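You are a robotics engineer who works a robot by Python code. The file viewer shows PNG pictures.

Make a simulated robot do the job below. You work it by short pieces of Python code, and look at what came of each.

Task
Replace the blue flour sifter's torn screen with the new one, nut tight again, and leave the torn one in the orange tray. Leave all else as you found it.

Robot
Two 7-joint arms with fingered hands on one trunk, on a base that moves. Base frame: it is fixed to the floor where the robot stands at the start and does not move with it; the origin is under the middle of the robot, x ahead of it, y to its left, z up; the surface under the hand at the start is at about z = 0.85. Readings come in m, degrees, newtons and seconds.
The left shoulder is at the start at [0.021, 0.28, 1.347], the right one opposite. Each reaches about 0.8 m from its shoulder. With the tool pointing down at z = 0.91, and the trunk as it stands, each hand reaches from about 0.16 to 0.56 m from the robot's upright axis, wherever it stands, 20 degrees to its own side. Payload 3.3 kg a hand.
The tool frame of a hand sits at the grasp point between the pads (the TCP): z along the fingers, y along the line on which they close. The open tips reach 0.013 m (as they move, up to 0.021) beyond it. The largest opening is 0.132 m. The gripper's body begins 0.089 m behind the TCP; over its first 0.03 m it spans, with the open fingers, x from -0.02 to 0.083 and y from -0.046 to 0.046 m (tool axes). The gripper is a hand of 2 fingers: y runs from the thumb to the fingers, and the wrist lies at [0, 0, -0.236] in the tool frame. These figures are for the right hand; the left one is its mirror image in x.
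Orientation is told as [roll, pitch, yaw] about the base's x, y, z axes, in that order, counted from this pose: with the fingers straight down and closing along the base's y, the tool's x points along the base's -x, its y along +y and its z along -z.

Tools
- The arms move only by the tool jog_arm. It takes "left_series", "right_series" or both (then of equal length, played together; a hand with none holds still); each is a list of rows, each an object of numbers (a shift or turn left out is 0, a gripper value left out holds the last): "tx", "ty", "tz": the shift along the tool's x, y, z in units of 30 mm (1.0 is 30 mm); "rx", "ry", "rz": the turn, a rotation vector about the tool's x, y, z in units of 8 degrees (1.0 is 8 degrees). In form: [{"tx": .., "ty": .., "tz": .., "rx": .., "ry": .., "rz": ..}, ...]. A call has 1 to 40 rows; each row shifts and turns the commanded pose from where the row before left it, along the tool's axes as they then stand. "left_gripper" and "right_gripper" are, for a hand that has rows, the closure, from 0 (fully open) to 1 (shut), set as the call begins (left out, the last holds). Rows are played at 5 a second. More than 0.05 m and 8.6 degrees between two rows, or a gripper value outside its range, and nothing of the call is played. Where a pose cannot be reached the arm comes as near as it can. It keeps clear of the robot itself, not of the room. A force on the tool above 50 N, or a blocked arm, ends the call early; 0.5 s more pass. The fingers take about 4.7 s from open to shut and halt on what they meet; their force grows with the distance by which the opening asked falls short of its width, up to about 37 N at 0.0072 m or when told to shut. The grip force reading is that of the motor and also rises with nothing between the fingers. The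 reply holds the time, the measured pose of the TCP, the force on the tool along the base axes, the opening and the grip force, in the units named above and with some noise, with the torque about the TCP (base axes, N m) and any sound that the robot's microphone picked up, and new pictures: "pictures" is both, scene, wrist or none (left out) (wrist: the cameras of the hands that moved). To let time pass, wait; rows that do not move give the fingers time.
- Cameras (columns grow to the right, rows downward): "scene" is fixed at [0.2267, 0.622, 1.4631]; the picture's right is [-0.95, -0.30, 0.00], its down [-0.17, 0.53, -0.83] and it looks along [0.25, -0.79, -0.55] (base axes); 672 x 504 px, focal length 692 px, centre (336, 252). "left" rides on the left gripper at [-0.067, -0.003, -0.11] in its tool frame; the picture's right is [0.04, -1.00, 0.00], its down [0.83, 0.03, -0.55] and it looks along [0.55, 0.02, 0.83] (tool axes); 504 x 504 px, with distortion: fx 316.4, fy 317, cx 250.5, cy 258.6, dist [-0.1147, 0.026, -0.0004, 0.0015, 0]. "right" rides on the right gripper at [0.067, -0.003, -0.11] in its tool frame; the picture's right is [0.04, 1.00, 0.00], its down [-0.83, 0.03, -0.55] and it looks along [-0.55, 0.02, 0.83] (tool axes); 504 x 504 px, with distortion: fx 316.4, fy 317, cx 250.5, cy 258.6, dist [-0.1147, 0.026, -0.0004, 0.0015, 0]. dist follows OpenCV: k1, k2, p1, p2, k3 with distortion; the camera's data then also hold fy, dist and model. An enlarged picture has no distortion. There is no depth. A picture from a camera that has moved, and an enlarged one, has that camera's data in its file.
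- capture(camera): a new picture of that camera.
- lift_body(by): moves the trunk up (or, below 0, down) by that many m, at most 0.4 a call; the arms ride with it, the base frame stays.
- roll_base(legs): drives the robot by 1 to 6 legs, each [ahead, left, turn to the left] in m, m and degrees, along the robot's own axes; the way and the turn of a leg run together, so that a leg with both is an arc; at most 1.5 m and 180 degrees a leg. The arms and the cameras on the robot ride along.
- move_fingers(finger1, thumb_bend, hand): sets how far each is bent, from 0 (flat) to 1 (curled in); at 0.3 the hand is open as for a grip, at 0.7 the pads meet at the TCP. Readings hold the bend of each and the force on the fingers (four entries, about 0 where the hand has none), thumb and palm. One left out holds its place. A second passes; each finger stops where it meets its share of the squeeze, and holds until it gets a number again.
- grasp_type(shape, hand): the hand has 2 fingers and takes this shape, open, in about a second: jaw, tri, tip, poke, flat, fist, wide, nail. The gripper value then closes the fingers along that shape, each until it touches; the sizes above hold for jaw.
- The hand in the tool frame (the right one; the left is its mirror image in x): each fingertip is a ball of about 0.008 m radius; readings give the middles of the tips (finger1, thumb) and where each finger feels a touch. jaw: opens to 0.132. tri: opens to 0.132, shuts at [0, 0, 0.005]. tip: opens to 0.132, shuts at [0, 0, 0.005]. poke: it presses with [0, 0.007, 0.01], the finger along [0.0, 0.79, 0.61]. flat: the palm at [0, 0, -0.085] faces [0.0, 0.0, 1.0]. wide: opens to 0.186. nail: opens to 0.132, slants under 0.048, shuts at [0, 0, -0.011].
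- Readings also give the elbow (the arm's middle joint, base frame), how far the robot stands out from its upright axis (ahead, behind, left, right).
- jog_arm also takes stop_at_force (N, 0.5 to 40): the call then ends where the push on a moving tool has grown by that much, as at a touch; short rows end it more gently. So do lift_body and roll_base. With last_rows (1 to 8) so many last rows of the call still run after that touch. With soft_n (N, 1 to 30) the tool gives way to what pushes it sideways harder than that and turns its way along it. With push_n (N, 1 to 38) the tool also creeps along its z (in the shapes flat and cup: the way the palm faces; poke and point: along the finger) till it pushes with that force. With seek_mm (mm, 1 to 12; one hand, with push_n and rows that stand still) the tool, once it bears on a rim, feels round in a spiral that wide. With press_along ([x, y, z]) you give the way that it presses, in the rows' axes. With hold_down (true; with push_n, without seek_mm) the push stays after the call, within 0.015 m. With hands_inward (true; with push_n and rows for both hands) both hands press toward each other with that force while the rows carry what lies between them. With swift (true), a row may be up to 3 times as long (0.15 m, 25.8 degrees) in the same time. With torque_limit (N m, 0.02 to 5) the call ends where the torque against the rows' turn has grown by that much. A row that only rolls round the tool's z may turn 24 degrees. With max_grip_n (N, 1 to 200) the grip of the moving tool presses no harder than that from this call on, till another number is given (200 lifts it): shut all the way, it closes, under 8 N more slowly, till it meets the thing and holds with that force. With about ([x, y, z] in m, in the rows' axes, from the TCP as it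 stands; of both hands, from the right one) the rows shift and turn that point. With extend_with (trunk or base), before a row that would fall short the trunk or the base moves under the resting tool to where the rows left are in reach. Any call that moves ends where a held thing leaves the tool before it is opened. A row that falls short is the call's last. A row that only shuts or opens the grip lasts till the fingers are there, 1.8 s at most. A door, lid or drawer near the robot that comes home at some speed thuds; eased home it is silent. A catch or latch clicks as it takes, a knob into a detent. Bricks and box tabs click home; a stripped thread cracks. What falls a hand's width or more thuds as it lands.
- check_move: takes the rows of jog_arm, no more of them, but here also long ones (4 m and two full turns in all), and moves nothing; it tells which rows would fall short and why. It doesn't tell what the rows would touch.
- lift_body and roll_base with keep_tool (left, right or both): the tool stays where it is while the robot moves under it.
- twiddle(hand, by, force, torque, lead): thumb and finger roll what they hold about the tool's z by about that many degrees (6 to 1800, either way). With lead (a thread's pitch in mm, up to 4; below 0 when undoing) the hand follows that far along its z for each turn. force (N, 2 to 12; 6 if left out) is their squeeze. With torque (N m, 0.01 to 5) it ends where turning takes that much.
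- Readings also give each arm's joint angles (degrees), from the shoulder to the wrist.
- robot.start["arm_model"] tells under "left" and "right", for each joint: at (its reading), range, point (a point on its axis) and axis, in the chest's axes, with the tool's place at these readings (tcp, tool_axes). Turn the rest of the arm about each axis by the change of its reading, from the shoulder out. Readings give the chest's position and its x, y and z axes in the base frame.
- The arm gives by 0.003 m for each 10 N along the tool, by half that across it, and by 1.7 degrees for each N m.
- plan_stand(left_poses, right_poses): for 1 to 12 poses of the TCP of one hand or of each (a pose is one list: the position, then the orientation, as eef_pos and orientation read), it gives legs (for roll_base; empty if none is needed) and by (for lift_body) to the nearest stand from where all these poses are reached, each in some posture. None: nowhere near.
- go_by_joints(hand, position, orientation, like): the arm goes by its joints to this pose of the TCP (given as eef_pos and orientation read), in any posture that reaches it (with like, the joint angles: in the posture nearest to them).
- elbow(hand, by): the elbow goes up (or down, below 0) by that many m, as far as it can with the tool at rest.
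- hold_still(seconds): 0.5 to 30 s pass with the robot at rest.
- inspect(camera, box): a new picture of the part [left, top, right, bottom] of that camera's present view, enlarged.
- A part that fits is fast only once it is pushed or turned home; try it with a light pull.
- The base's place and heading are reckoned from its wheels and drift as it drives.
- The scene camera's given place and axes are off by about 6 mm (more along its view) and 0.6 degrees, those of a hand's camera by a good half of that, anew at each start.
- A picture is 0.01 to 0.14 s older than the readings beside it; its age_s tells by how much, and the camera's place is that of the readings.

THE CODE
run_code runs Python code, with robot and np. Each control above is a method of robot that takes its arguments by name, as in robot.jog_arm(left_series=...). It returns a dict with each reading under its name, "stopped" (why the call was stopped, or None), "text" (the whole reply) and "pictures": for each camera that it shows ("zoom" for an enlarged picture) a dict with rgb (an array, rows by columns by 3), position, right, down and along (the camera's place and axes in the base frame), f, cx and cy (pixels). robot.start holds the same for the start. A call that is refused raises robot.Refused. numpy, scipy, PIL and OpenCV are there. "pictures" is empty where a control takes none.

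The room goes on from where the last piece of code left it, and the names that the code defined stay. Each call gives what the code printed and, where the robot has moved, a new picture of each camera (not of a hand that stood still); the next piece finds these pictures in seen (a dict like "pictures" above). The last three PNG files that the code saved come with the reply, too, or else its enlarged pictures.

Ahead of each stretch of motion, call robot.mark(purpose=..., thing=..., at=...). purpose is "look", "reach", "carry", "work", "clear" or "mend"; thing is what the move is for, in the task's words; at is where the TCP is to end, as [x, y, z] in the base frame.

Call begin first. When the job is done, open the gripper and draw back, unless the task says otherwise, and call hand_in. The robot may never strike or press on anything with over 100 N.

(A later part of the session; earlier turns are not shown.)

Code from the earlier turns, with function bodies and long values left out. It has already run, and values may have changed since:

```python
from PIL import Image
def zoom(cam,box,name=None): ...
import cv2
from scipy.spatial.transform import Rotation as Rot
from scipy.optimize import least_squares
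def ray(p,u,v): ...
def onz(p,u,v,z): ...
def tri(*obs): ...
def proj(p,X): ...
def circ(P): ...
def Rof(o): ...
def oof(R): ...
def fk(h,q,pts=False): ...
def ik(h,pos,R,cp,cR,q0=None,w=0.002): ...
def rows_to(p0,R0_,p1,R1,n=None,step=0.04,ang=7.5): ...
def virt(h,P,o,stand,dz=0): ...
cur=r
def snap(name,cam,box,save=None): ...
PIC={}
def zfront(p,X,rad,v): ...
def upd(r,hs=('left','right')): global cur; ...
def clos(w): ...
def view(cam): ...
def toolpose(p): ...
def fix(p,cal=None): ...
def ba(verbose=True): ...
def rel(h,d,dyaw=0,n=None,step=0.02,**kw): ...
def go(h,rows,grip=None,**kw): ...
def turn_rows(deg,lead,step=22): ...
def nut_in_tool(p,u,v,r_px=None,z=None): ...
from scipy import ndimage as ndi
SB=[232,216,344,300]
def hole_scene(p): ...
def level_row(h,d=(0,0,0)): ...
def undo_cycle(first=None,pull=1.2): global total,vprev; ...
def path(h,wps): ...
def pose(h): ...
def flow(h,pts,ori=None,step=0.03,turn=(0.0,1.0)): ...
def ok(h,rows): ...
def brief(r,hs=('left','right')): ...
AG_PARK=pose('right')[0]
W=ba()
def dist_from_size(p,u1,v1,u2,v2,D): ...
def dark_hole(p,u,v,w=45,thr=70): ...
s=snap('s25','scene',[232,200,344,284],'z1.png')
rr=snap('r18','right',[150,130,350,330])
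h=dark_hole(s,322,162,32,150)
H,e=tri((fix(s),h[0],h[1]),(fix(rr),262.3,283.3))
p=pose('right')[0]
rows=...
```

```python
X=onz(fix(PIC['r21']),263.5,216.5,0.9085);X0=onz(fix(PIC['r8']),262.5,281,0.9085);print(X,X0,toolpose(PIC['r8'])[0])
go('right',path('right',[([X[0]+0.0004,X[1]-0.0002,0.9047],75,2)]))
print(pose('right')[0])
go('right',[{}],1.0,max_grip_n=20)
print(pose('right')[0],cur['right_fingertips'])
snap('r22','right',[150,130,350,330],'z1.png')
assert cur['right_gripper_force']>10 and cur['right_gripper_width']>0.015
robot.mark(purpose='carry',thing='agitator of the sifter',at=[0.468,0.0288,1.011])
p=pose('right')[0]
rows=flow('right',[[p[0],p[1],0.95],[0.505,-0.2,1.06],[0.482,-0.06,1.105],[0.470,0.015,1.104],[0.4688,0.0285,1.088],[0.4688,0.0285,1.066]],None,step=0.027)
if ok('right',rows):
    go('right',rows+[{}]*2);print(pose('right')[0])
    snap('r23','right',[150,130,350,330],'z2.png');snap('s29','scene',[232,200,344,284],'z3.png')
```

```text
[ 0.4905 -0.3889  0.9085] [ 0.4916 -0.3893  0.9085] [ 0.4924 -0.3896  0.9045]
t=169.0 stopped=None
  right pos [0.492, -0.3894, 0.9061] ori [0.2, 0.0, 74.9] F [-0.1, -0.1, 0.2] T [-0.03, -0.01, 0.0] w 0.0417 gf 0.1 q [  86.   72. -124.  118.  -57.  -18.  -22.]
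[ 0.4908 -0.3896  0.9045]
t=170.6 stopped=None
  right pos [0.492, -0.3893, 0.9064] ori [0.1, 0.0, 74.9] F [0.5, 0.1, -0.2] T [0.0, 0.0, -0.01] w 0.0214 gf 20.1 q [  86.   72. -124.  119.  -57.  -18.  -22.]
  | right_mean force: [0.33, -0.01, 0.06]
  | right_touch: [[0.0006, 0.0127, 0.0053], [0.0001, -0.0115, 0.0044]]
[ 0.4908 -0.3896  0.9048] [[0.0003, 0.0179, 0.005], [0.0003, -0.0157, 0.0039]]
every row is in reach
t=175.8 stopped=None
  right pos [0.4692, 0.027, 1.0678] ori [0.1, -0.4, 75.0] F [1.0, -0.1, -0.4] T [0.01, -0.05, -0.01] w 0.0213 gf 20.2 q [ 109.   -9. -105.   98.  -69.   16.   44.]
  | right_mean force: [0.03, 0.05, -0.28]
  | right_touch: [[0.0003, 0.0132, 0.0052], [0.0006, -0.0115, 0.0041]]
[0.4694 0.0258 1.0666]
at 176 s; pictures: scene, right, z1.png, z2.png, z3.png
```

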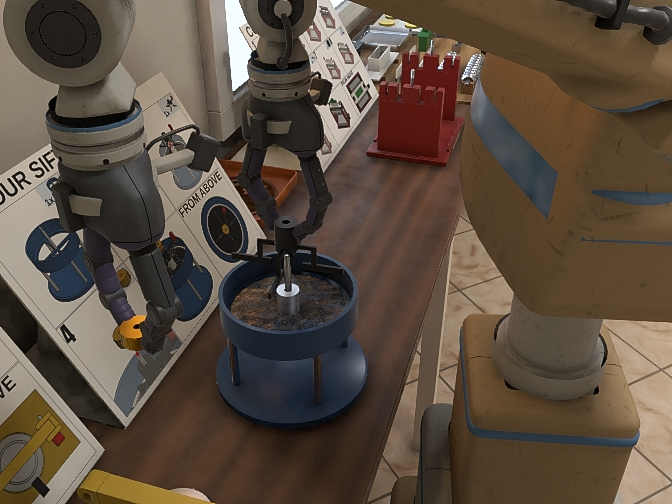

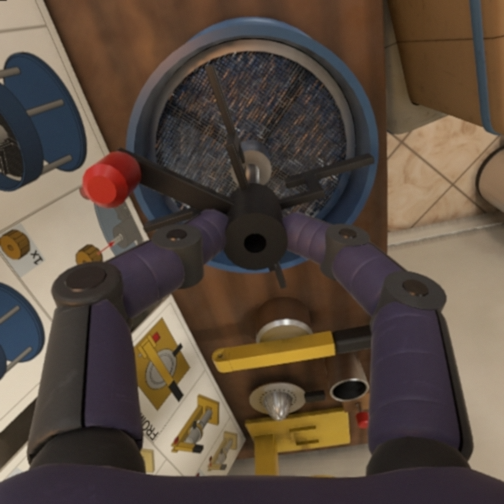

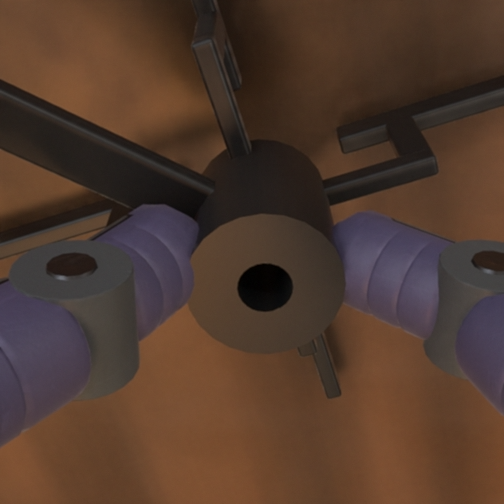

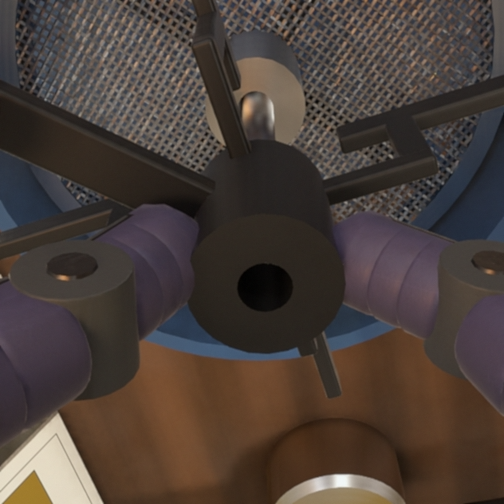

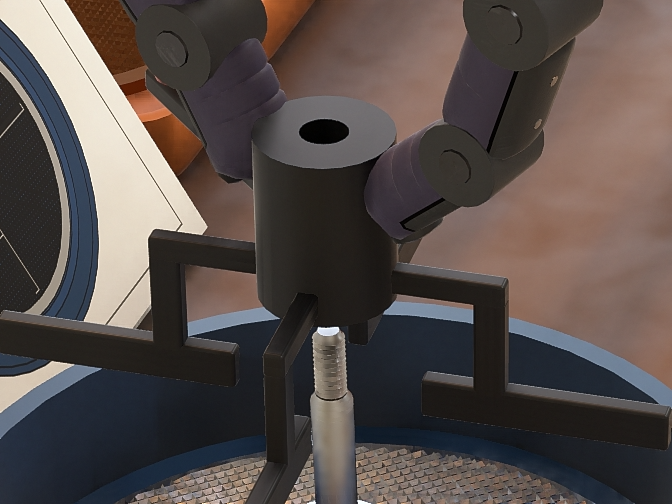

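```python
H,e=tri((fix(PIC['s29']),324,131),(fix(PIC['r23']),265,287.5));print(H,e,W['post'])
print('hub via right cam',onz(fix(PIC['r23']),255.5,107,0.9802))
d=W['post'][:2]-H[:2];print(d)
if np.linalg.norm(d)<0.005:
    go('right',rel('right',[d[0],d[1],-0.003],n=1)+[{}])
    s=snap('s30','scene',[232,200,344,284],'z1.png');rr=snap('r24','right',[150,130,350,330])
    h=dark_hole(s,320,150,30,25);H,e=tri((fix(s),h[0],h[1]),(fix(rr),265,287.5));print(h,H,e,pose('right')[0])
    if np.linalg.norm(H[:2]-W['post'][:2])<0.0013:
        r=go('right',rel('right',[*(W['post'][:2]-H[:2])*0.6,-0.003],n=1)+rel('right',[0,0,-0.043],n=9)+rel('right',[0,0,-0.012],n=5),stop_at_force=3.5)
        print(pose('right')[0])
        snap('r25','right',[150,130,350,330],'z2.png');snap('s31','scene',SB,'z3.png')
```

```text
[0.468  0.0268 1.0712] [0.0004, 0.0004] [0.4679 0.0288 1.0292]
hub via right cam [0.4694 0.0272 0.9802]
[-0.0001  0.002 ]
t=176.3 stopped=None
  right pos [0.4687, 0.0296, 1.0669] ori [0.1, -0.3, 74.9] F [0.7, 0.6, -0.7] T [-0.03, 0.03, 0.0] w 0.0213 gf 20.4 q [ 109.   -9. -106.   97.  -69.   16.   44.]
  | right_touch: [[-0.0002, 0.0134, 0.005], [-0.0001, -0.0112, 0.004]]
(np.float64(319.9429460580913), np.float64(149.50414937759336), np.int64(964)) [0.4672 0.031  1.0699] [0.0004, 0.0004] [0.4684 0.0295 1.0662]
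at 176 s; pictures: scene, z1.png
```

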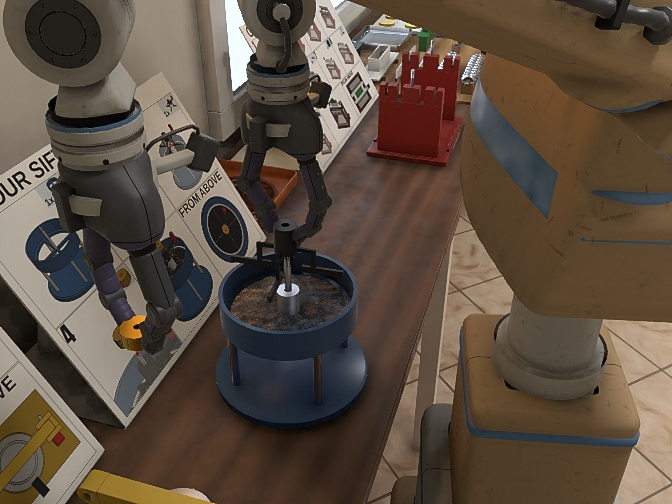

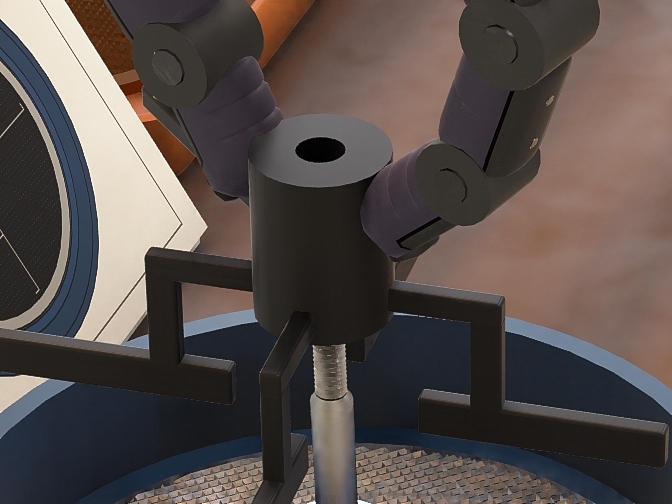

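```python
go('right',rel('right',[0.0005,-0.0013,-0.003],n=1)+[{}])
s=snap('s30','scene',[232,200,344,284],'z1.png');rr=snap('r24','right',[150,130,350,330])
h=dark_hole(s,320,160,30,25);H,e=tri((fix(s),h[0],h[1]),(fix(rr),265,287.5));print(h,H,e,pose('right')[0])
if np.linalg.norm(H[:2]-W['post'][:2])<0.0017:
    r=go('right',rel('right',[*(W['post'][:2]-H[:2])*0.6,-0.002],n=1)+rel('right',[0,0,-0.043],n=9)+rel('right',[0,0,-0.012],n=5),stop_at_force=3.5)
    print(pose('right')[0])
    snap('r25','right',[150,130,350,330],'z2.png');snap('s31','scene',SB,'z3.png')
```

```text
t=176.9 stopped=None
  right pos [0.4701, 0.0287, 1.0638] ori [0.1, -0.3, 74.9] F [0.2, 0.4, 0.3] T [0.01, 0.03, 0.03] w 0.0213 gf 20.5 q [ 109.   -9. -106.   97.  -69.   15.   44.]
  | right_touch: [[-0.0001, 0.0138, 0.0051], [0.0, -0.0112, 0.0046]]
(np.float64(316.94074844074845), np.float64(159.3004158004158), np.int64(962)) [0.4684 0.0297 1.0668] [0.0004, 0.0004] [0.4697 0.0286 1.0624]
t=180.4 stopped=stopped in row 15 (right hand): the force on the tool changed by as much as was asked; the commanded pose now lies on the row's line, as far along as the tool got
  right pos [0.4693, 0.0284, 1.011] ori [0.1, -0.3, 74.9] F [-0.7, -0.9, 1.9] T [-0.03, -0.04, 0.01] w 0.0211 gf 20.4 q [ 102.  -11. -112.   94.  -64.   10.   43.]
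  | right_touch: [[0.0006, 0.0128, 0.0038], [0.0, -0.0124, 0.0049]]
  | stopped in row 15 (right hand): the force on the tool changed by as much as was asked; the commanded pose now lies on the row's line, as far along as the tool got
[0.4703 0.0278 1.0103]
at 180 s; pictures: scene, right, z1.png, z2.png, z3.png
```

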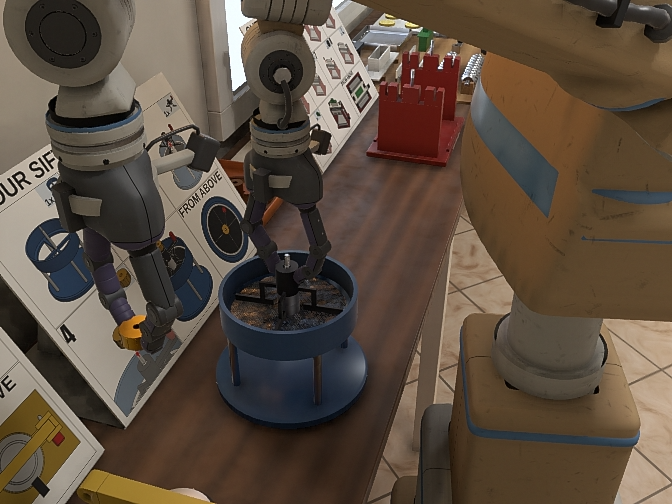

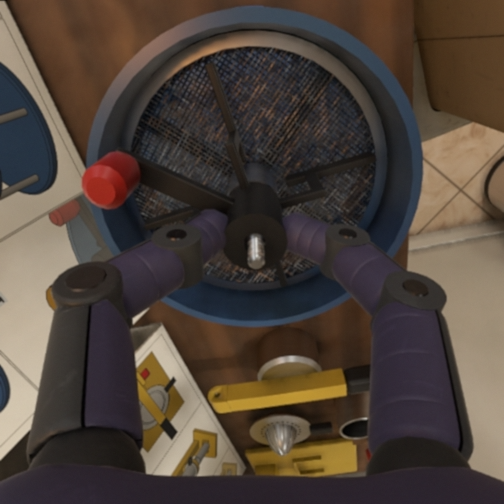

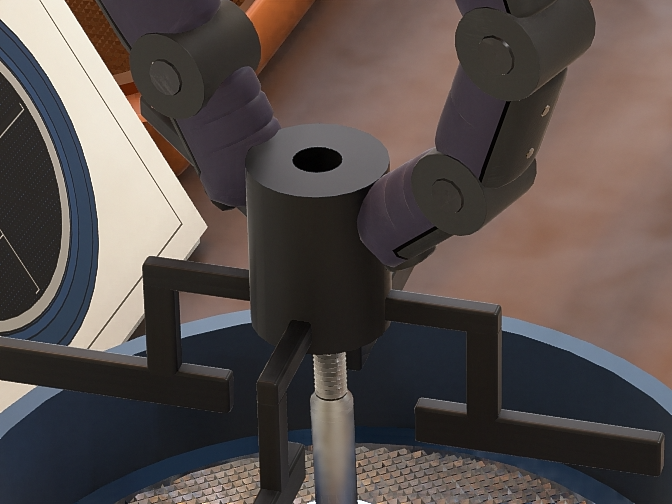

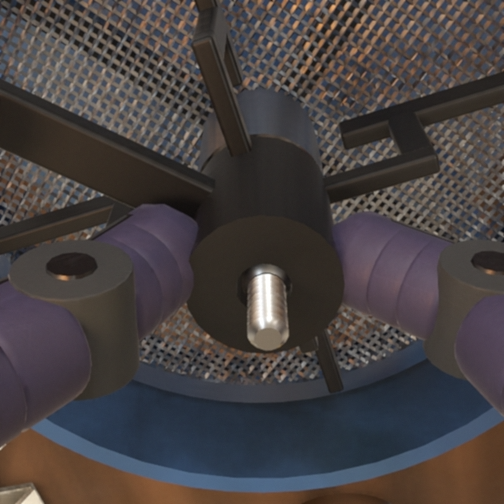

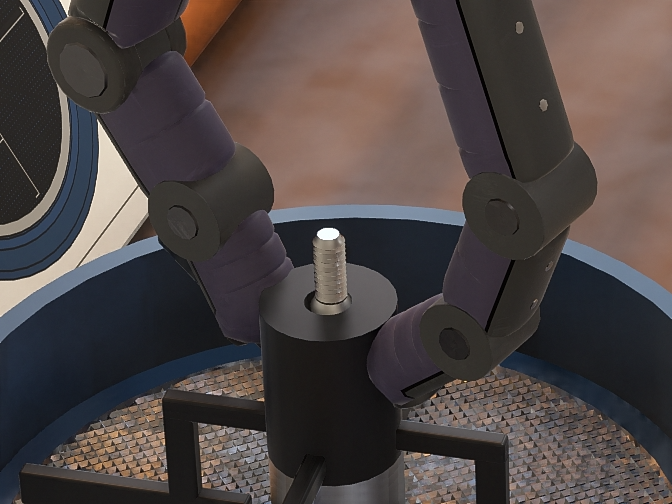

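```python
robot.mark(purpose='clear',thing='agitator of the sifter',at=[0.49,-0.23,1.08])
go('right',[{}]*3,clos(0.040))
assert cur['right_gripper_width']>0.03
p=pose('right')[0]
rows=flow('right',[[p[0],p[1],1.05],[0.472,-0.04,1.075],[0.49,-0.23,1.08]],None,step=0.028)
if ok('right',rows): go('right',rows)
snap('l11','left',[200,190,310,300],'z1.png');snap('s32','scene',[80,290,192,374],'z2.png');snap('s33','scene',SB,'z3.png')
print(pose('left')[0],oof(pose('left')[1]))
```

```text
t=181.8 stopped=None
  right pos [0.469, 0.0284, 1.0109] ori [0.1, -0.3, 74.9] F [-0.5, -0.7, -0.1] T [-0.02, 0.01, -0.03] w 0.0419 gf 0.1 q [ 102.  -11. -112.   95.  -64.    9.   43.]
  | right_mean force: [-0.58, -0.29, 1.06]
every row is in reach
t=185.1 stopped=None
  right pos [0.4894, -0.2283, 1.08] ori [0.1, -0.3, 74.8] F [0.5, 0.8, 0.5] T [0.04, 0.03, 0.05] w 0.042 gf 0.0 q [ 116.   42. -113.  140.  -72.    9.   32.]
[0.4968 0.2664 1.1108] [  -0.149     0.004  -117.2966]
at 185 s; pictures: scene, right, z1.png, z2.png, z3.png
```

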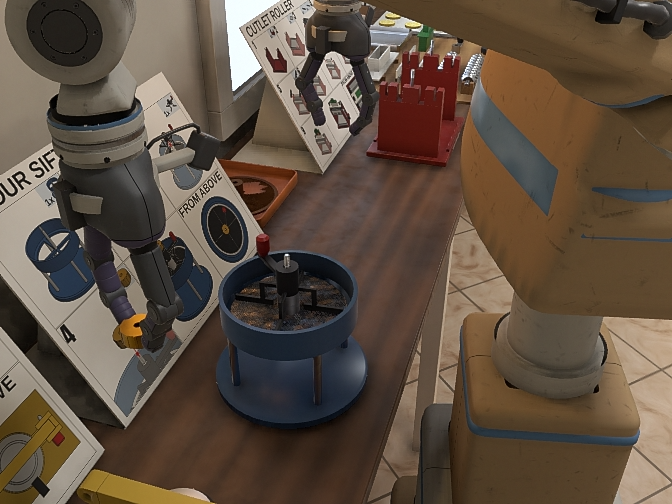

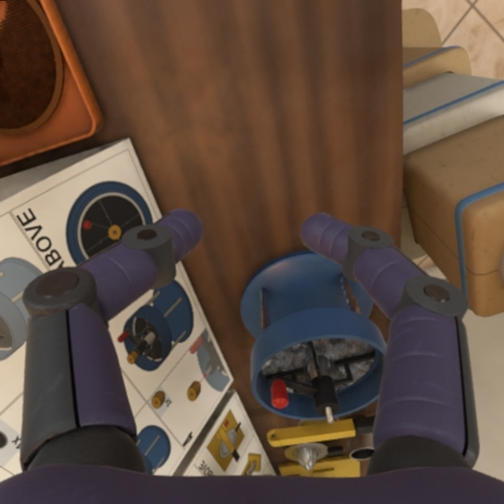

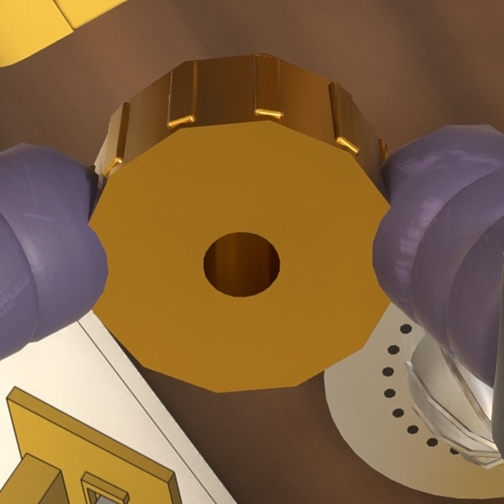

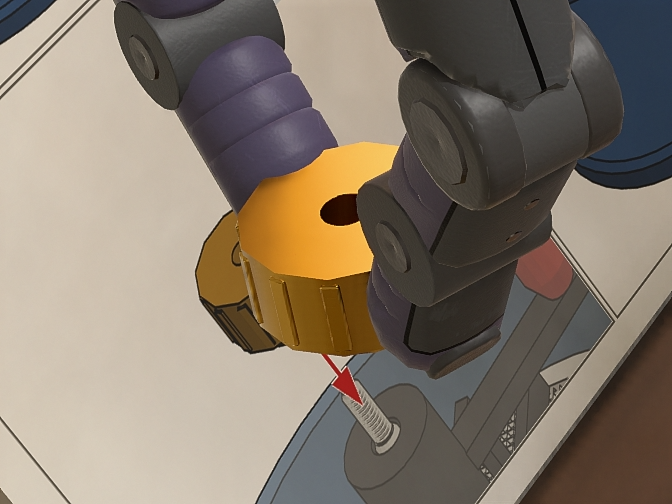

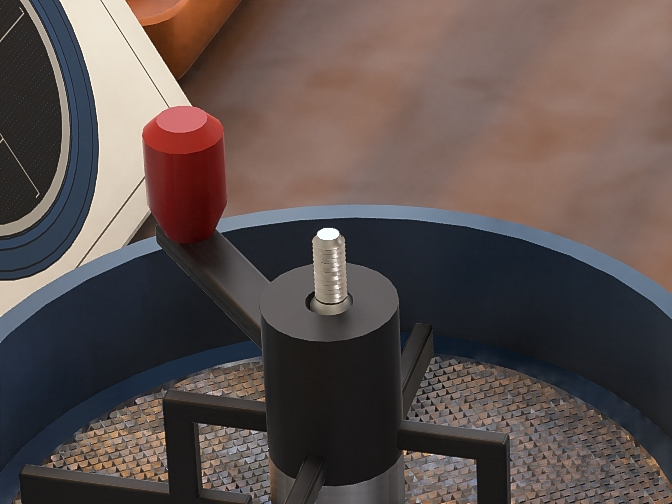

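```python
def nutfit(p,pts,Rn=0.0145):
    q=fix(p);t,R=toolpose(p)
    def model(x):
        Rn_=Rot.from_rotvec([x[3],x[4],0]).as_matrix();a=np.radians(x[5]+30*np.array([k for k,_,_ in pts]))
        return t+(R@(x[:3,None]+Rn_@np.array([Rn*np.cos(a),Rn*np.sin(a),0*a]))).T
    best=None
    for a0 in range(0,360,60):
        s=least_squares(lambda x:(proj(q,model(x))-np.array([p_[1:] for p_ in pts])).ravel(),[0,0,0,0,0,a0],x_scale=[.001,.001,.001,.1,.1,5],bounds=([-1,-1,-1,-.4,-.4,-999],[1,1,1,.4,.4,999]))
        if best is None or s.cost<best.cost: best=s
    x=best.x;print('top centre mm',x[:3]*1000,'tilt',np.degrees(x[3:5]),'phase',x[5]%30,'rms',np.sqrt(2*best.cost/len(best.fun)));return x
x4=nutfit(PIC['l4'],[(0,123,214),(1,131,167),(2,165,130),(3,220,114),(4,277,118),(5,324,149),(6,346,196),(8,303,286),(9,246,303),(10,186,296),(11,141,263)])
xn=nutfit(PIC['l11'],[(0,89,221),(1,128,159),(2,195,126),(3,271,121),(4,343,150),(5,389,207),(7,364,347),(8,297,386),(9,216,392),(10,141,362)])
def draw_nut(p,t,R,x,name):
    im=p['rgb'].copy();Rn_=Rot.from_rotvec([x[3],x[4],0]).as_matrix();a=np.radians(x[5]+30*np.arange(12))
    for h in (0,0.013):
        for u in proj(fix(p),t+(R@(x[:3,None]+Rn_@np.array([.0145*np.cos(a),.0145*np.sin(a),0*a+h]))).T): cv2.circle(im,(int(round(u[0])),int(round(u[1]))),2,(0,255,0) if h==0 else (0,128,255),-1)
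    Image.fromarray(im).save(name)
draw_nut(PIC['l11'],*toolpose(PIC['l11']),xn,'z1.png');draw_nut(PIC['s10'],*toolpose(PIC['l10']),xn,'z2.png');draw_nut(PIC['l4'],*toolpose(PIC['l4']),x4,'z3.png')
```

```text
top centre mm [ 2.4591 -0.2119  3.7431] tilt [2.3079 1.7587] phase 25.71227360478923 rms 3.3501737585827676
top centre mm [ 6.8842  0.2085 11.3216] tilt [2.5308 8.2826] phase 12.770315258975657 rms 4.649630469523978
at 185 s; pictures: z1.png, z2.png, z3.png
```

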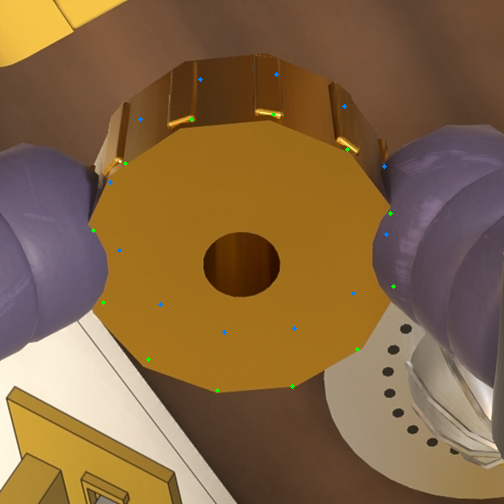

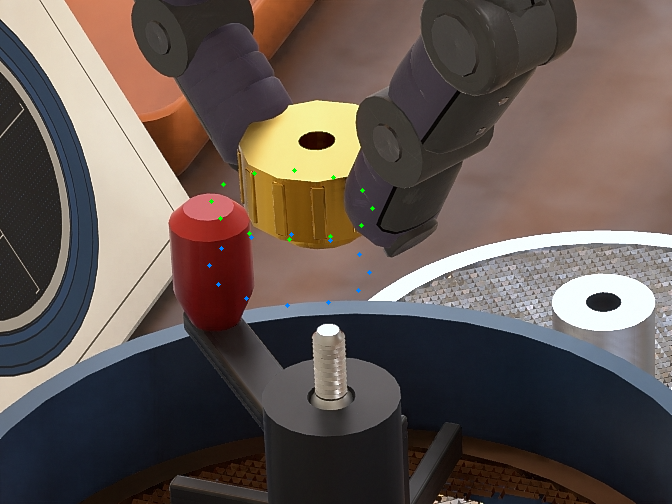

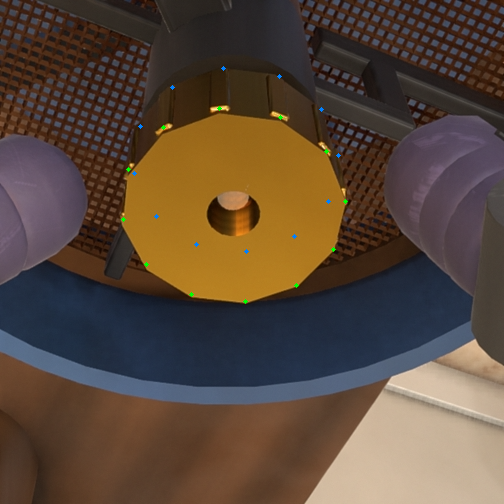

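```python
def nutfit2(views,x0,Rn=None):
    def f(x):
        res=[];Rn_=Rot.from_rotvec([x[3],x[4],0]).as_matrix();rad=Rn or x[5]/1000
        for p,(t,R),pts,hole in views:
            q=fix(p);c=t+R@(x[:3]/1000);n=R@Rn_[:,2]
            for u,v in pts:
                o,d=ray(q,u,v);X=o+d*((c-o)@n)/(d@n);res.append((np.linalg.norm(X-c)-rad)*1000)
            o,d=ray(q,*hole);res+=list(np.cross(c-o,d)*1000)
        return np.array(res)
    s=least_squares(f,x0,method='lm');print(s.x[:3],np.degrees(s.x[3:5]),s.x[5],'res',s.fun.round(2));return s.x
def tilt_only(p,tp,pts,hole,c):
    # tilt of the top face from one view, its centre taken on the ray through the hole
    q=fix(p);t,R=tp;o,d=ray(q,*hole);c=o+d*((c-o)@d)
    def f(x):
        n=R@Rot.from_rotvec([x[0],x[1],0]).as_matrix()[:,2];res=[]
        for u,v in pts:
            o,d=ray(q,u,v);X=o+d*((c-o)@n)/(d@n);res.append(np.linalg.norm(X-c)*1000-x[2])
        return res
    s=least_squares(f,[0,0,14]);print(np.degrees(s.x[:2]),s.x[2],np.round(s.fun,2))
P4=[(123,214),(131,167),(165,130),(220,114),(277,118),(324,149),(346,196),(303,286),(246,303),(186,296),(141,263)]
P11=[(89,221),(128,159),(195,126),(271,121),(343,150),(389,207),(364,347),(297,386),(216,392),(141,362)]
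tp4=toolpose(PIC['l4']);tp10=toolpose(PIC['l10']);tp11=toolpose(PIC['l11'])
tilt_only(PIC['l4'],tp4,P4,(233.5,214),W['nut'])
c11,e=tri((fix(PIC['l11']),241.5,264.5),(fix(PIC['s32']),345,209.5));print(tp11[1].T@(c11-tp11[0]),e)
tilt_only(PIC['l11'],tp11,P11,(241.5,264.5),c11)
h10=dark_hole(PIC['l10'],232,305,40,40);print(h10)
c10,e=tri((fix(PIC['l10']),h10[0],h10[1]),(fix(PIC['s10']),317,141));print(tp10[1].T@(c10-tp10[0]),e)
Image.fromarray(PIC['s10']['rgb'][80:270,215:425]).resize((840,760),Image.LANCZOS).save('z1.png')
Image.fromarray(PIC['s4']['rgb'][150:340,225:435]).resize((840,760),Image.LANCZOS).save('z2.png')
```

```text
[1.3507 0.3889] 14.10125988041013 [-0.23  0.02  0.09 -0.27  0.1   0.1   0.03  0.17 -0.18  0.12  0.05]
[0.0012 0.0006 0.0001] [0.0006, 0.0006]
[1.5139 1.7373] 13.653861158439987 [-0.07  0.03 -0.13  0.03  0.09 -0.03  0.1  -0.02 -0.01  0.02]
(np.float64(231.38483796296293), np.float64(308.4074074074074), np.int64(1728))
[ 0.0007 -0.0002  0.0004] [0.0002, 0.0002]
at 185 s; pictures: z1.png, z2.png
```

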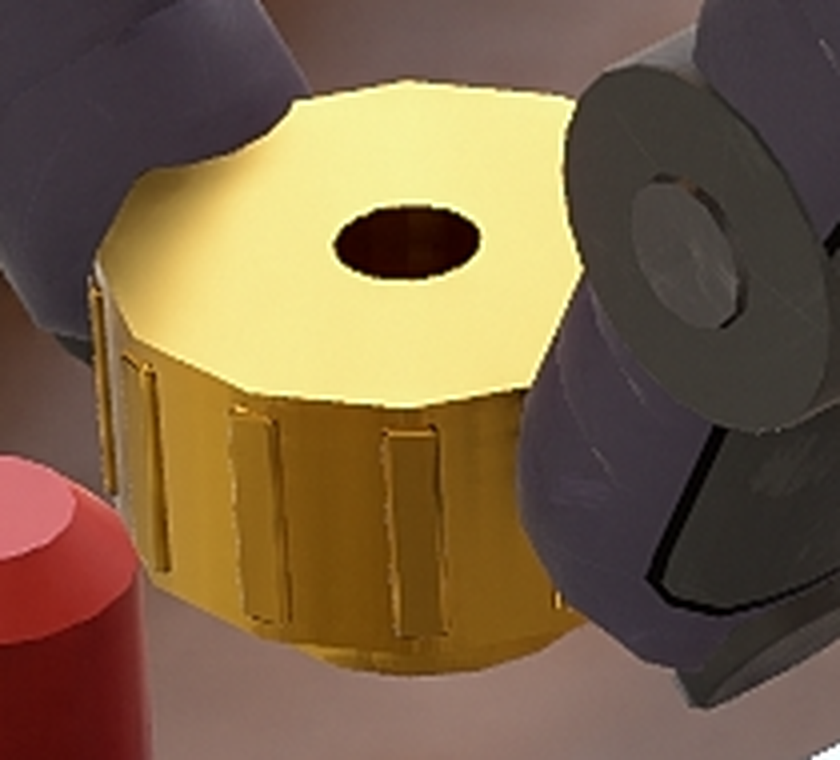

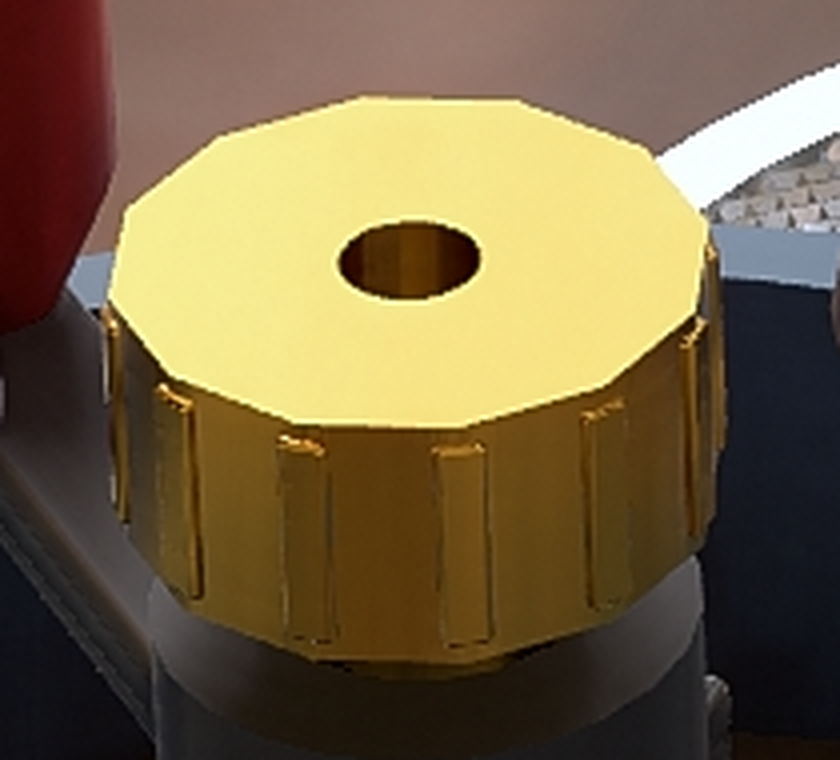

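```python
robot.mark(purpose='carry',thing='nut',at=[0.4676,0.028,1.038])
rows=flow('left',[[0.475,0.08,1.095],[0.4676,0.0282,1.075],[0.4676,0.0282,1.057]],[0,0,-117],step=0.025)
if ok('left',rows):
    go('left',rows+[{}]*2);print(pose('left')[0])
    s=snap('s34','scene',[232,200,344,284],'z1.png');l=snap('l12','left',[180,150,340,310],'z2.png')
```

```text
every row is in reach
t=188.5 stopped=None
  left pos [0.4699, 0.0303, 1.0565] ori [0.0, 0.0, -117.3] F [-0.4, -0.4, -0.2] T [0.02, 0.01, 0.0] w 0.0196 gf 11.7 q [ 108.  -12. -108.   94.  -67.   16.  157.]
  | left_mean force: [-0.07, 0.24, -0.66]
  | left_touch: [[-0.0008, 0.014, 0.0054], [-0.0002, -0.0116, 0.0049]]
[0.4687 0.0301 1.0575]
at 188 s; pictures: scene, left, z1.png, z2.png
```

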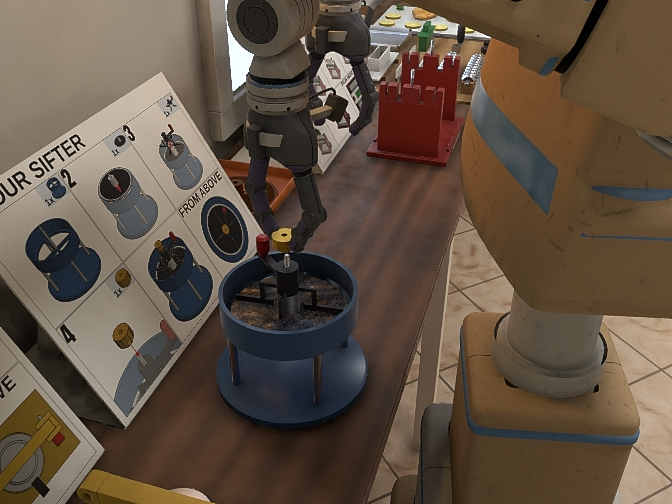

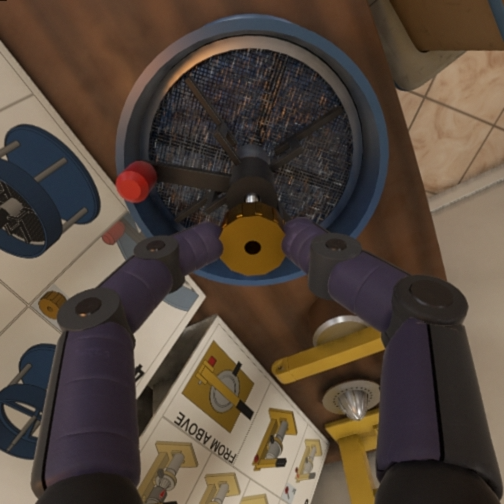

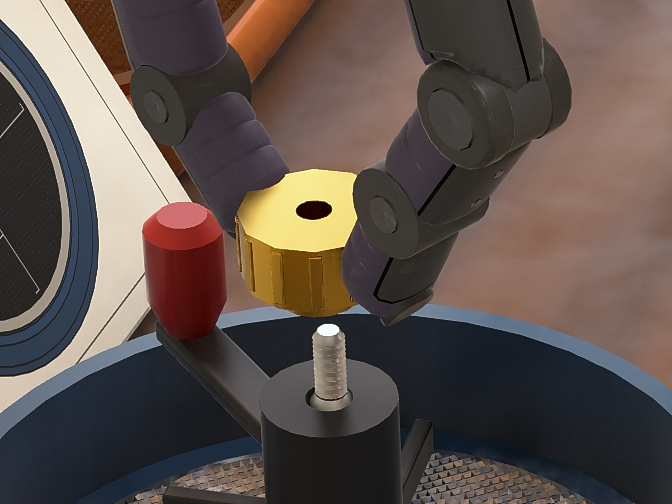

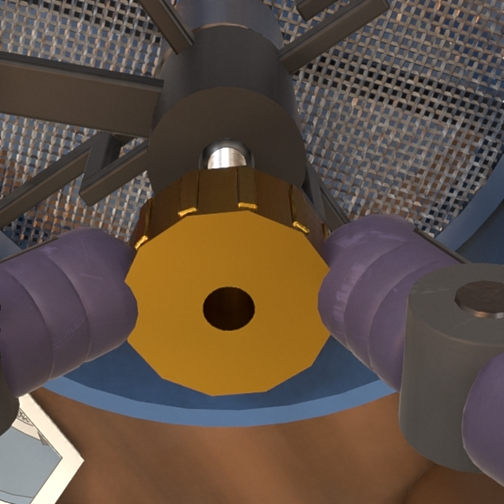

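```python
def nut_err(vguess):
    s=snap('s34','scene',[232,200,344,284],'z1.png');l=snap('l12','left',[180,150,340,310],'z2.png')
    hs=dark_hole(s,320,vguess,32,110);hl=dark_hole(l,230,308,40,45)
    H,e=tri((fix(s),hs[0]+.4,hs[1]+.4),(fix(l),hl[0]+.4,hl[1]+.4));print(np.round(hs,1),np.round(hl,1),H,e,'err',(W['nut']-H)[:2],pose('left')[0]);return H
H=nut_err(210)
print('post shoulder via left cam',onz(fix(PIC['l12']),227,164,1.0135))
d=W['nut']-H
go('left',rel('left',[d[0]*0.85,d[1]*0.85,-0.005],n=2)+[{}])
H=nut_err(230)
```

```text
[313.5 209.7 540. ] [ 228.3  308.2 1760. ] [0.469  0.0308 1.0566] [0.0004, 0.0004] err [-0.0014 -0.0017] [0.4687 0.0301 1.0575]
post shoulder via left cam [0.4687 0.0299 1.0135]
t=189.1 stopped=None
  left pos [0.4658, 0.0282, 1.0521] ori [-0.1, 0.0, -117.4] F [1.0, -0.2, -0.7] T [0.03, 0.02, 0.0] w 0.0196 gf 11.9 q [ 108.  -13. -108.   93.  -67.   16.  157.]
  | left_touch: [[0.0003, 0.0139, 0.0047], [-0.0008, -0.0121, 0.005]]
[325.6 227.6 546. ] [ 228.3  308.2 1754. ] [0.4675 0.0278 1.051 ] [0.0001, 0.0001] err [0.0001 0.0013] [0.4669 0.0273 1.0512]
at 189 s; pictures: scene, left, z1.png, z2.png
```

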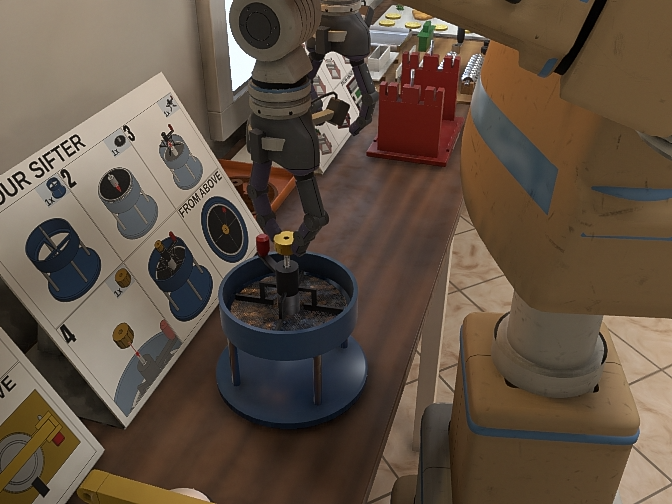

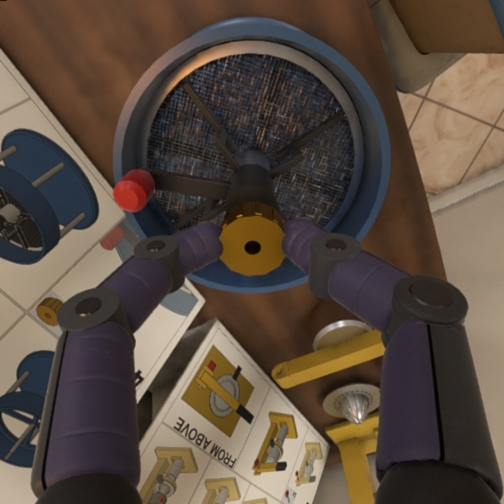

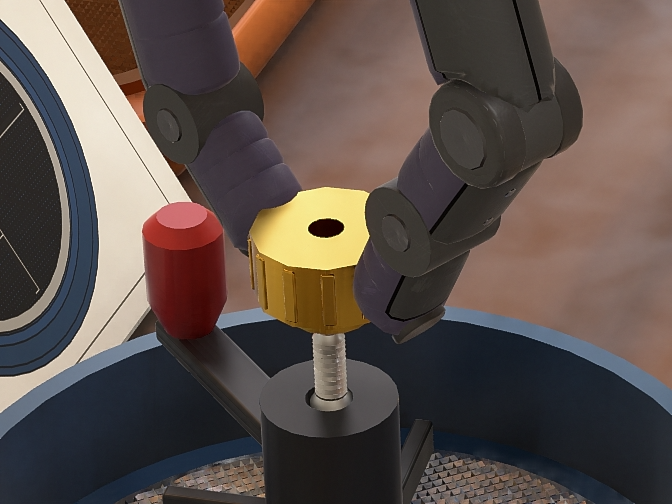

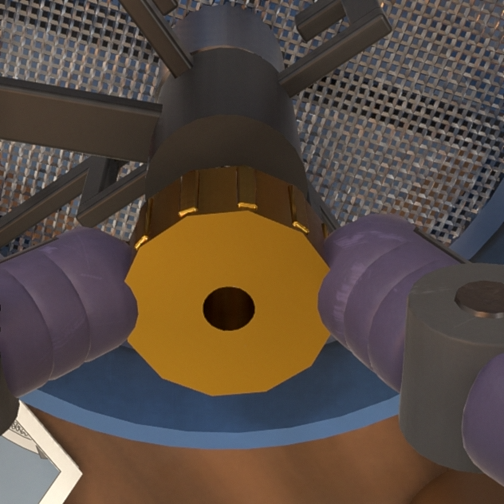

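```python
r=go('left',rel('left',[0.0002,0.0008,-0.001],n=1)+rel('left',[0,0,-0.015],n=8),stop_at_force=2.5)
s=snap('s35','scene',SB,'z3.png');print(hole_scene(s))
H=nut_err(int(hole_scene(s)[1]+96))
```

```text
t=191.7 stopped=stopped in row 9 (left hand): the force on the tool changed by as much as was asked; the commanded pose now lies on the row's line, as far along as the tool got
  left pos [0.4677, 0.0285, 1.0383] ori [-0.1, 0.0, -117.3] F [-2.3, 0.5, -0.3] T [-0.01, 0.02, -0.03] w 0.0193 gf 11.8 q [ 106.  -13. -109.   93.  -66.   14.  157.]
  | left_touch: [[0.0002, 0.013, 0.0044], [-0.0005, -0.0132, 0.0055]]
  | stopped in row 9 (left hand): the force on the tool changed by as much as was asked; the commanded pose now lies on the row's line, as far along as the tool got
(np.float64(325.9), np.float64(196.6), 558)
[325.9 292.6 550. ] [ 231.4  307.7 1729. ] [0.4676 0.029  1.0374] [0.0001, 0.0001] err [0.     0.0001] [0.467  0.0278 1.0386]
at 192 s; pictures: scene, left, z3.png, z1.png, z2.png
```

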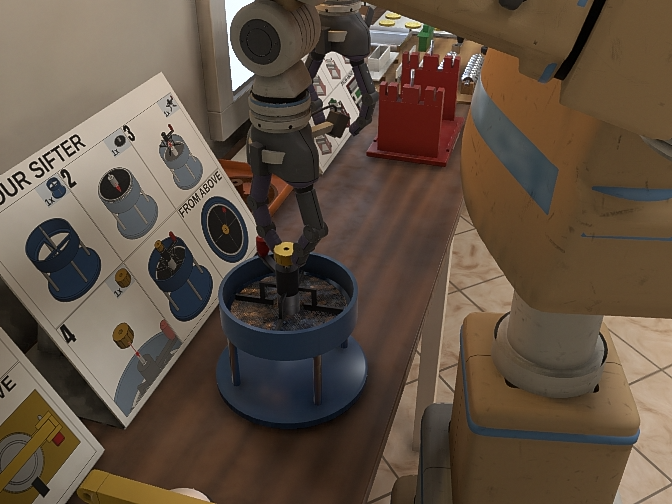

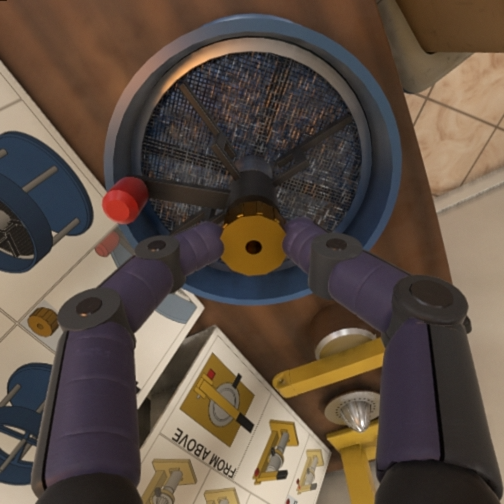

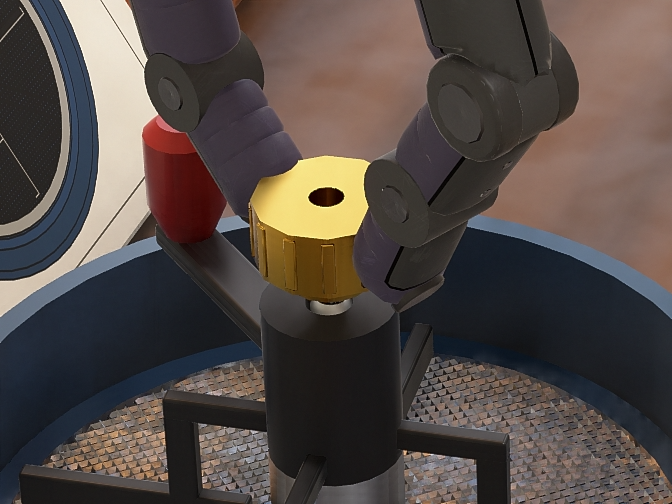

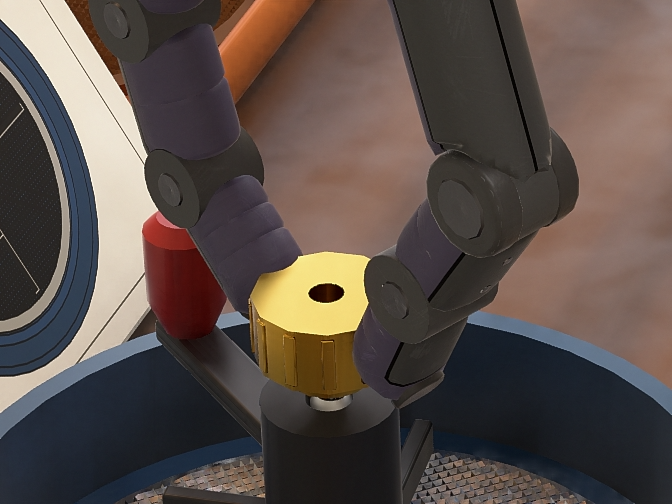

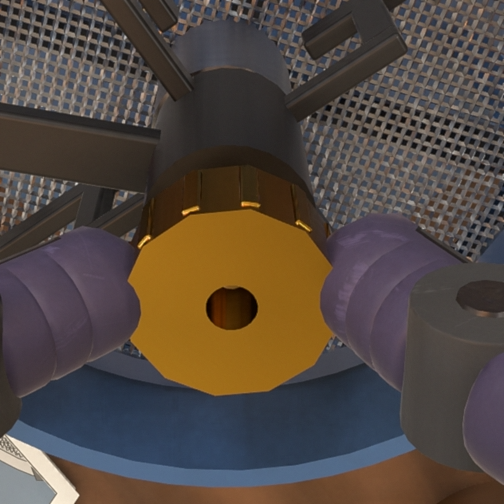

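```python
robot.mark(purpose='work',thing='nut',at=[0.4676,0.029,1.033])
r=go('left',[{'tz':0.8/30}]+turn_rows(300,1.0,23.5)+[{}]*2,torque_limit=0.2)
s=snap('s36','scene',SB,'z3.png');print(hole_scene(s),pose('left')[0])
snap('l13','left',[180,180,340,340],'z1.png');
```

```text
t=194.9 stopped=None
  left pos [0.469, 0.0279, 1.0361] ori [0.3, 0.1, -57.3] F [-0.7, -2.0, 3.2] T [-0.01, 0.01, 0.03] w 0.0193 gf 11.5 q [ 112.  -16. -117.   94.  -56.   18. -139.]
  | left_mean force: [-0.78, -1.68, 4.76]
  | left_touch: [[-0.0002, 0.0128, 0.0047], [0.0, -0.0133, 0.0047]]
(np.float64(326.3), np.float64(200.5), 554) [0.4693 0.029  1.0374]
at 195 s; pictures: scene, left, z3.png, z1.png
```

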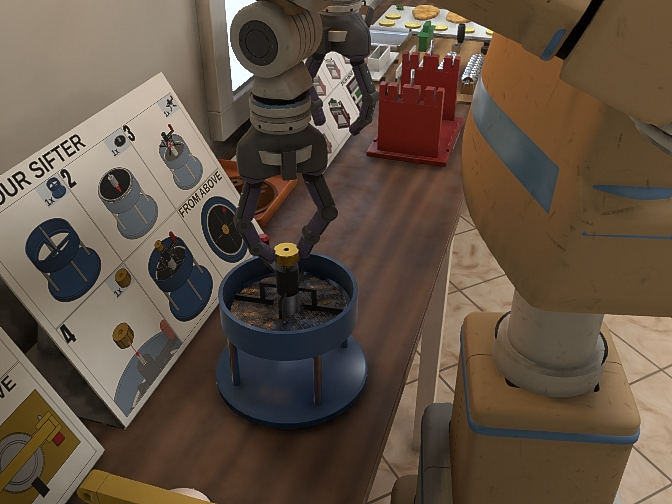

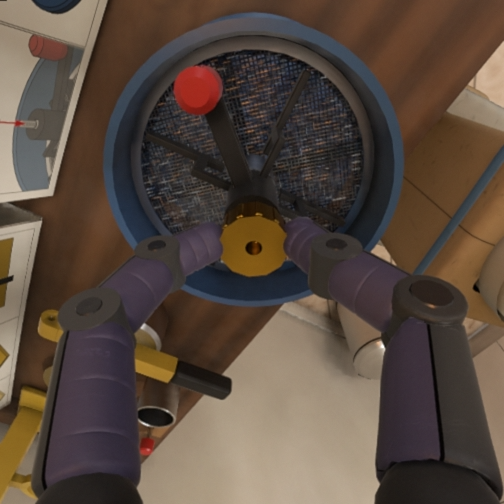

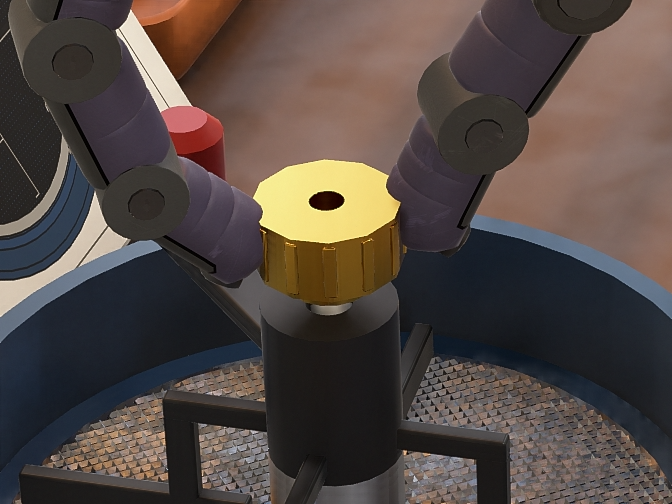

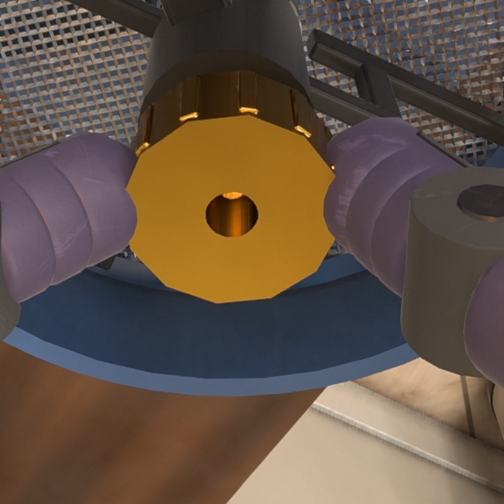

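```python
vprev=200.5
def do_cycle(deg=300,grip=12,first=None):
    global vprev
    go('left',first or [{}]*2,clos(0.035))
    go('left',turn_rows(-300,0,23.5))
    go('left',[{}],1.0,max_grip_n=grip)
    r=go('left',turn_rows(deg,1.0,23.5)+[{}]*2,torque_limit=0.22)
    s=snap('s37','scene',SB,'z3.png');h=hole_scene(s);print('hole',h,pose('left')[0])
    snap('l14','left',[180,180,340,340],'z1.png')
    good=h is not None and abs(h[1]-vprev-deg/80)<0.8 and not r['stopped'] and np.linalg.norm(r.get('left_mean force',[0]))<6
    if h: vprev=h[1]
    return good
for i in range(3):
    if not do_cycle(): break
```

```text
t=196.9 stopped=None
  left pos [0.4694, 0.0275, 1.0362] ori [0.2, 0.1, -57.3] F [0.3, -0.6, -0.2] T [-0.02, 0.0, -0.02] w 0.0345 gf 0.1 q [ 112.  -16. -117.   94.  -56.   18. -139.]
  | left_mean force: [-0.42, 0.33, 0.39]
t=200.1 stopped=None
  left pos [0.4684, 0.03, 1.0343] ori [-0.2, 0.1, -117.0] F [0.5, -0.8, 0.4] T [0.03, 0.0, -0.02] w 0.0345 gf 0.1 q [ 102.  -12. -105.   91.  -72.   11.  155.]
t=201.2 stopped=None
  left pos [0.4685, 0.0301, 1.0338] ori [-0.2, 0.1, -117.1] F [-1.1, -0.9, 0.0] T [0.03, 0.01, 0.04] w 0.0218 gf 12.1 q [ 102.  -12. -105.   91.  -72.   11.  155.]
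  | left_mean force: [-0.65, -0.02, 0.28]
  | left_touch: [[-0.0008, 0.0137, 0.0051], [0.0006, -0.013, 0.0045]]
t=204.7 stopped=None
  left pos [0.4681, 0.0298, 1.034] ori [0.0, 0.2, -57.0] F [-0.1, -0.4, 0.4] T [-0.02, 0.03, 0.0] w 0.0218 gf 12.1 q [ 111.  -16. -117.   94.  -56.   18. -139.]
  | left_mean force: [-0.09, -1.08, 0.0]
  | left_touch: [[-0.0007, 0.0141, 0.005], [0.0006, -0.0136, 0.006]]
hole (np.float64(326.3), np.float64(204.1), 553) [0.4672 0.0303 1.0343]
t=206.1 stopped=None
  left pos [0.469, 0.0293, 1.0333] ori [0.0, 0.2, -57.0] F [-0.2, -0.6, 0.2] T [0.02, 0.01, 0.0] w 0.0341 gf 0.1 q [ 111.  -16. -117.   94.  -56.   18. -139.]
  | left_mean force: [-0.32, 0.12, -0.58]
t=209.1 stopped=None
  left pos [0.4682, 0.0289, 1.0345] ori [0.0, 0.0, -116.6] F [0.2, 0.1, 0.4] T [0.03, 0.0, 0.01] w 0.0341 gf 0.0 q [ 102.  -13. -106.   92.  -71.   11.  156.]
t=210.4 stopped=None
  left pos [0.4665, 0.0291, 1.0335] ori [-0.1, 0.1, -116.9] F [-1.1, 0.4, -0.7] T [-0.01, -0.01, -0.07] w 0.0232 gf 5.4 q [ 102.  -13. -106.   92.  -70.   11.  156.]
  | left_mean force: [-0.8, 0.19, 0.3]
  | left_touch: [[0.0011, 0.0147, 0.0051], [-0.0001, -0.0132, 0.0049]]
t=213.5 stopped=None
  left pos [0.4683, 0.03, 1.0328] ori [0.3, 0.1, -57.1] F [0.0, -2.5, 0.0] T [-0.06, 0.02, 0.03] w 0.0223 gf 11.9 q [ 112.  -16. -118.   95.  -54.   18. -138.]
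  | left_mean force: [0.08, -2.47, 0.42]
  | left_touch: [[0.0, 0.0132, 0.0051], [-0.0005, -0.0131, 0.0046]]
hole (np.float64(326.5), np.float64(207.7), 558) [0.4677 0.0295 1.0329]
t=214.7 stopped=None
  left pos [0.468, 0.0292, 1.0322] ori [0.2, 0.1, -56.9] F [0.2, 0.0, 0.0] T [0.02, -0.01, 0.0] w 0.0349 gf 0.1 q [ 112.  -16. -118.   95.  -54.   18. -138.]
  | left_mean force: [0.11, -0.81, 0.27]
t=218.3 stopped=None
  left pos [0.4678, 0.0287, 1.0316] ori [-0.4, 0.1, -117.2] F [-0.4, -0.3, -1.5] T [0.01, 0.01, 0.01] w 0.035 gf 0.0 q [ 101.  -13. -105.   91.  -73.   10.  154.]
t=219.5 stopped=None
  left pos [0.4685, 0.0283, 1.0304] ori [-0.4, 0.1, -117.2] F [0.0, 0.6, 0.9] T [-0.01, 0.01, 0.01] w 0.024 gf 11.8 q [ 101.  -13. -105.   90.  -73.   10.  154.]
  | left_mean force: [-0.24, 0.12, 0.5]
  | left_touch: [[-0.0011, 0.0141, 0.0046], [0.0012, -0.0129, 0.0039]]
t=222.6 stopped=None
  left pos [0.4677, 0.0299, 1.031] ori [0.0, 0.1, -57.1] F [0.5, -3.5, -0.3] T [-0.02, 0.01, 0.05] w 0.0238 gf 12.4 q [ 111.  -16. -118.   94.  -55.   18. -138.]
  | left_mean force: [0.33, -2.47, 0.48]
  | left_touch: [[-0.0007, 0.0151, 0.0046], [0.0005, -0.0133, 0.0041]]
hole (np.float64(326.7), np.float64(211.5), 558) [0.4689 0.0288 1.0315]
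at 223 s; pictures: scene, left, z3.png, z1.png
```

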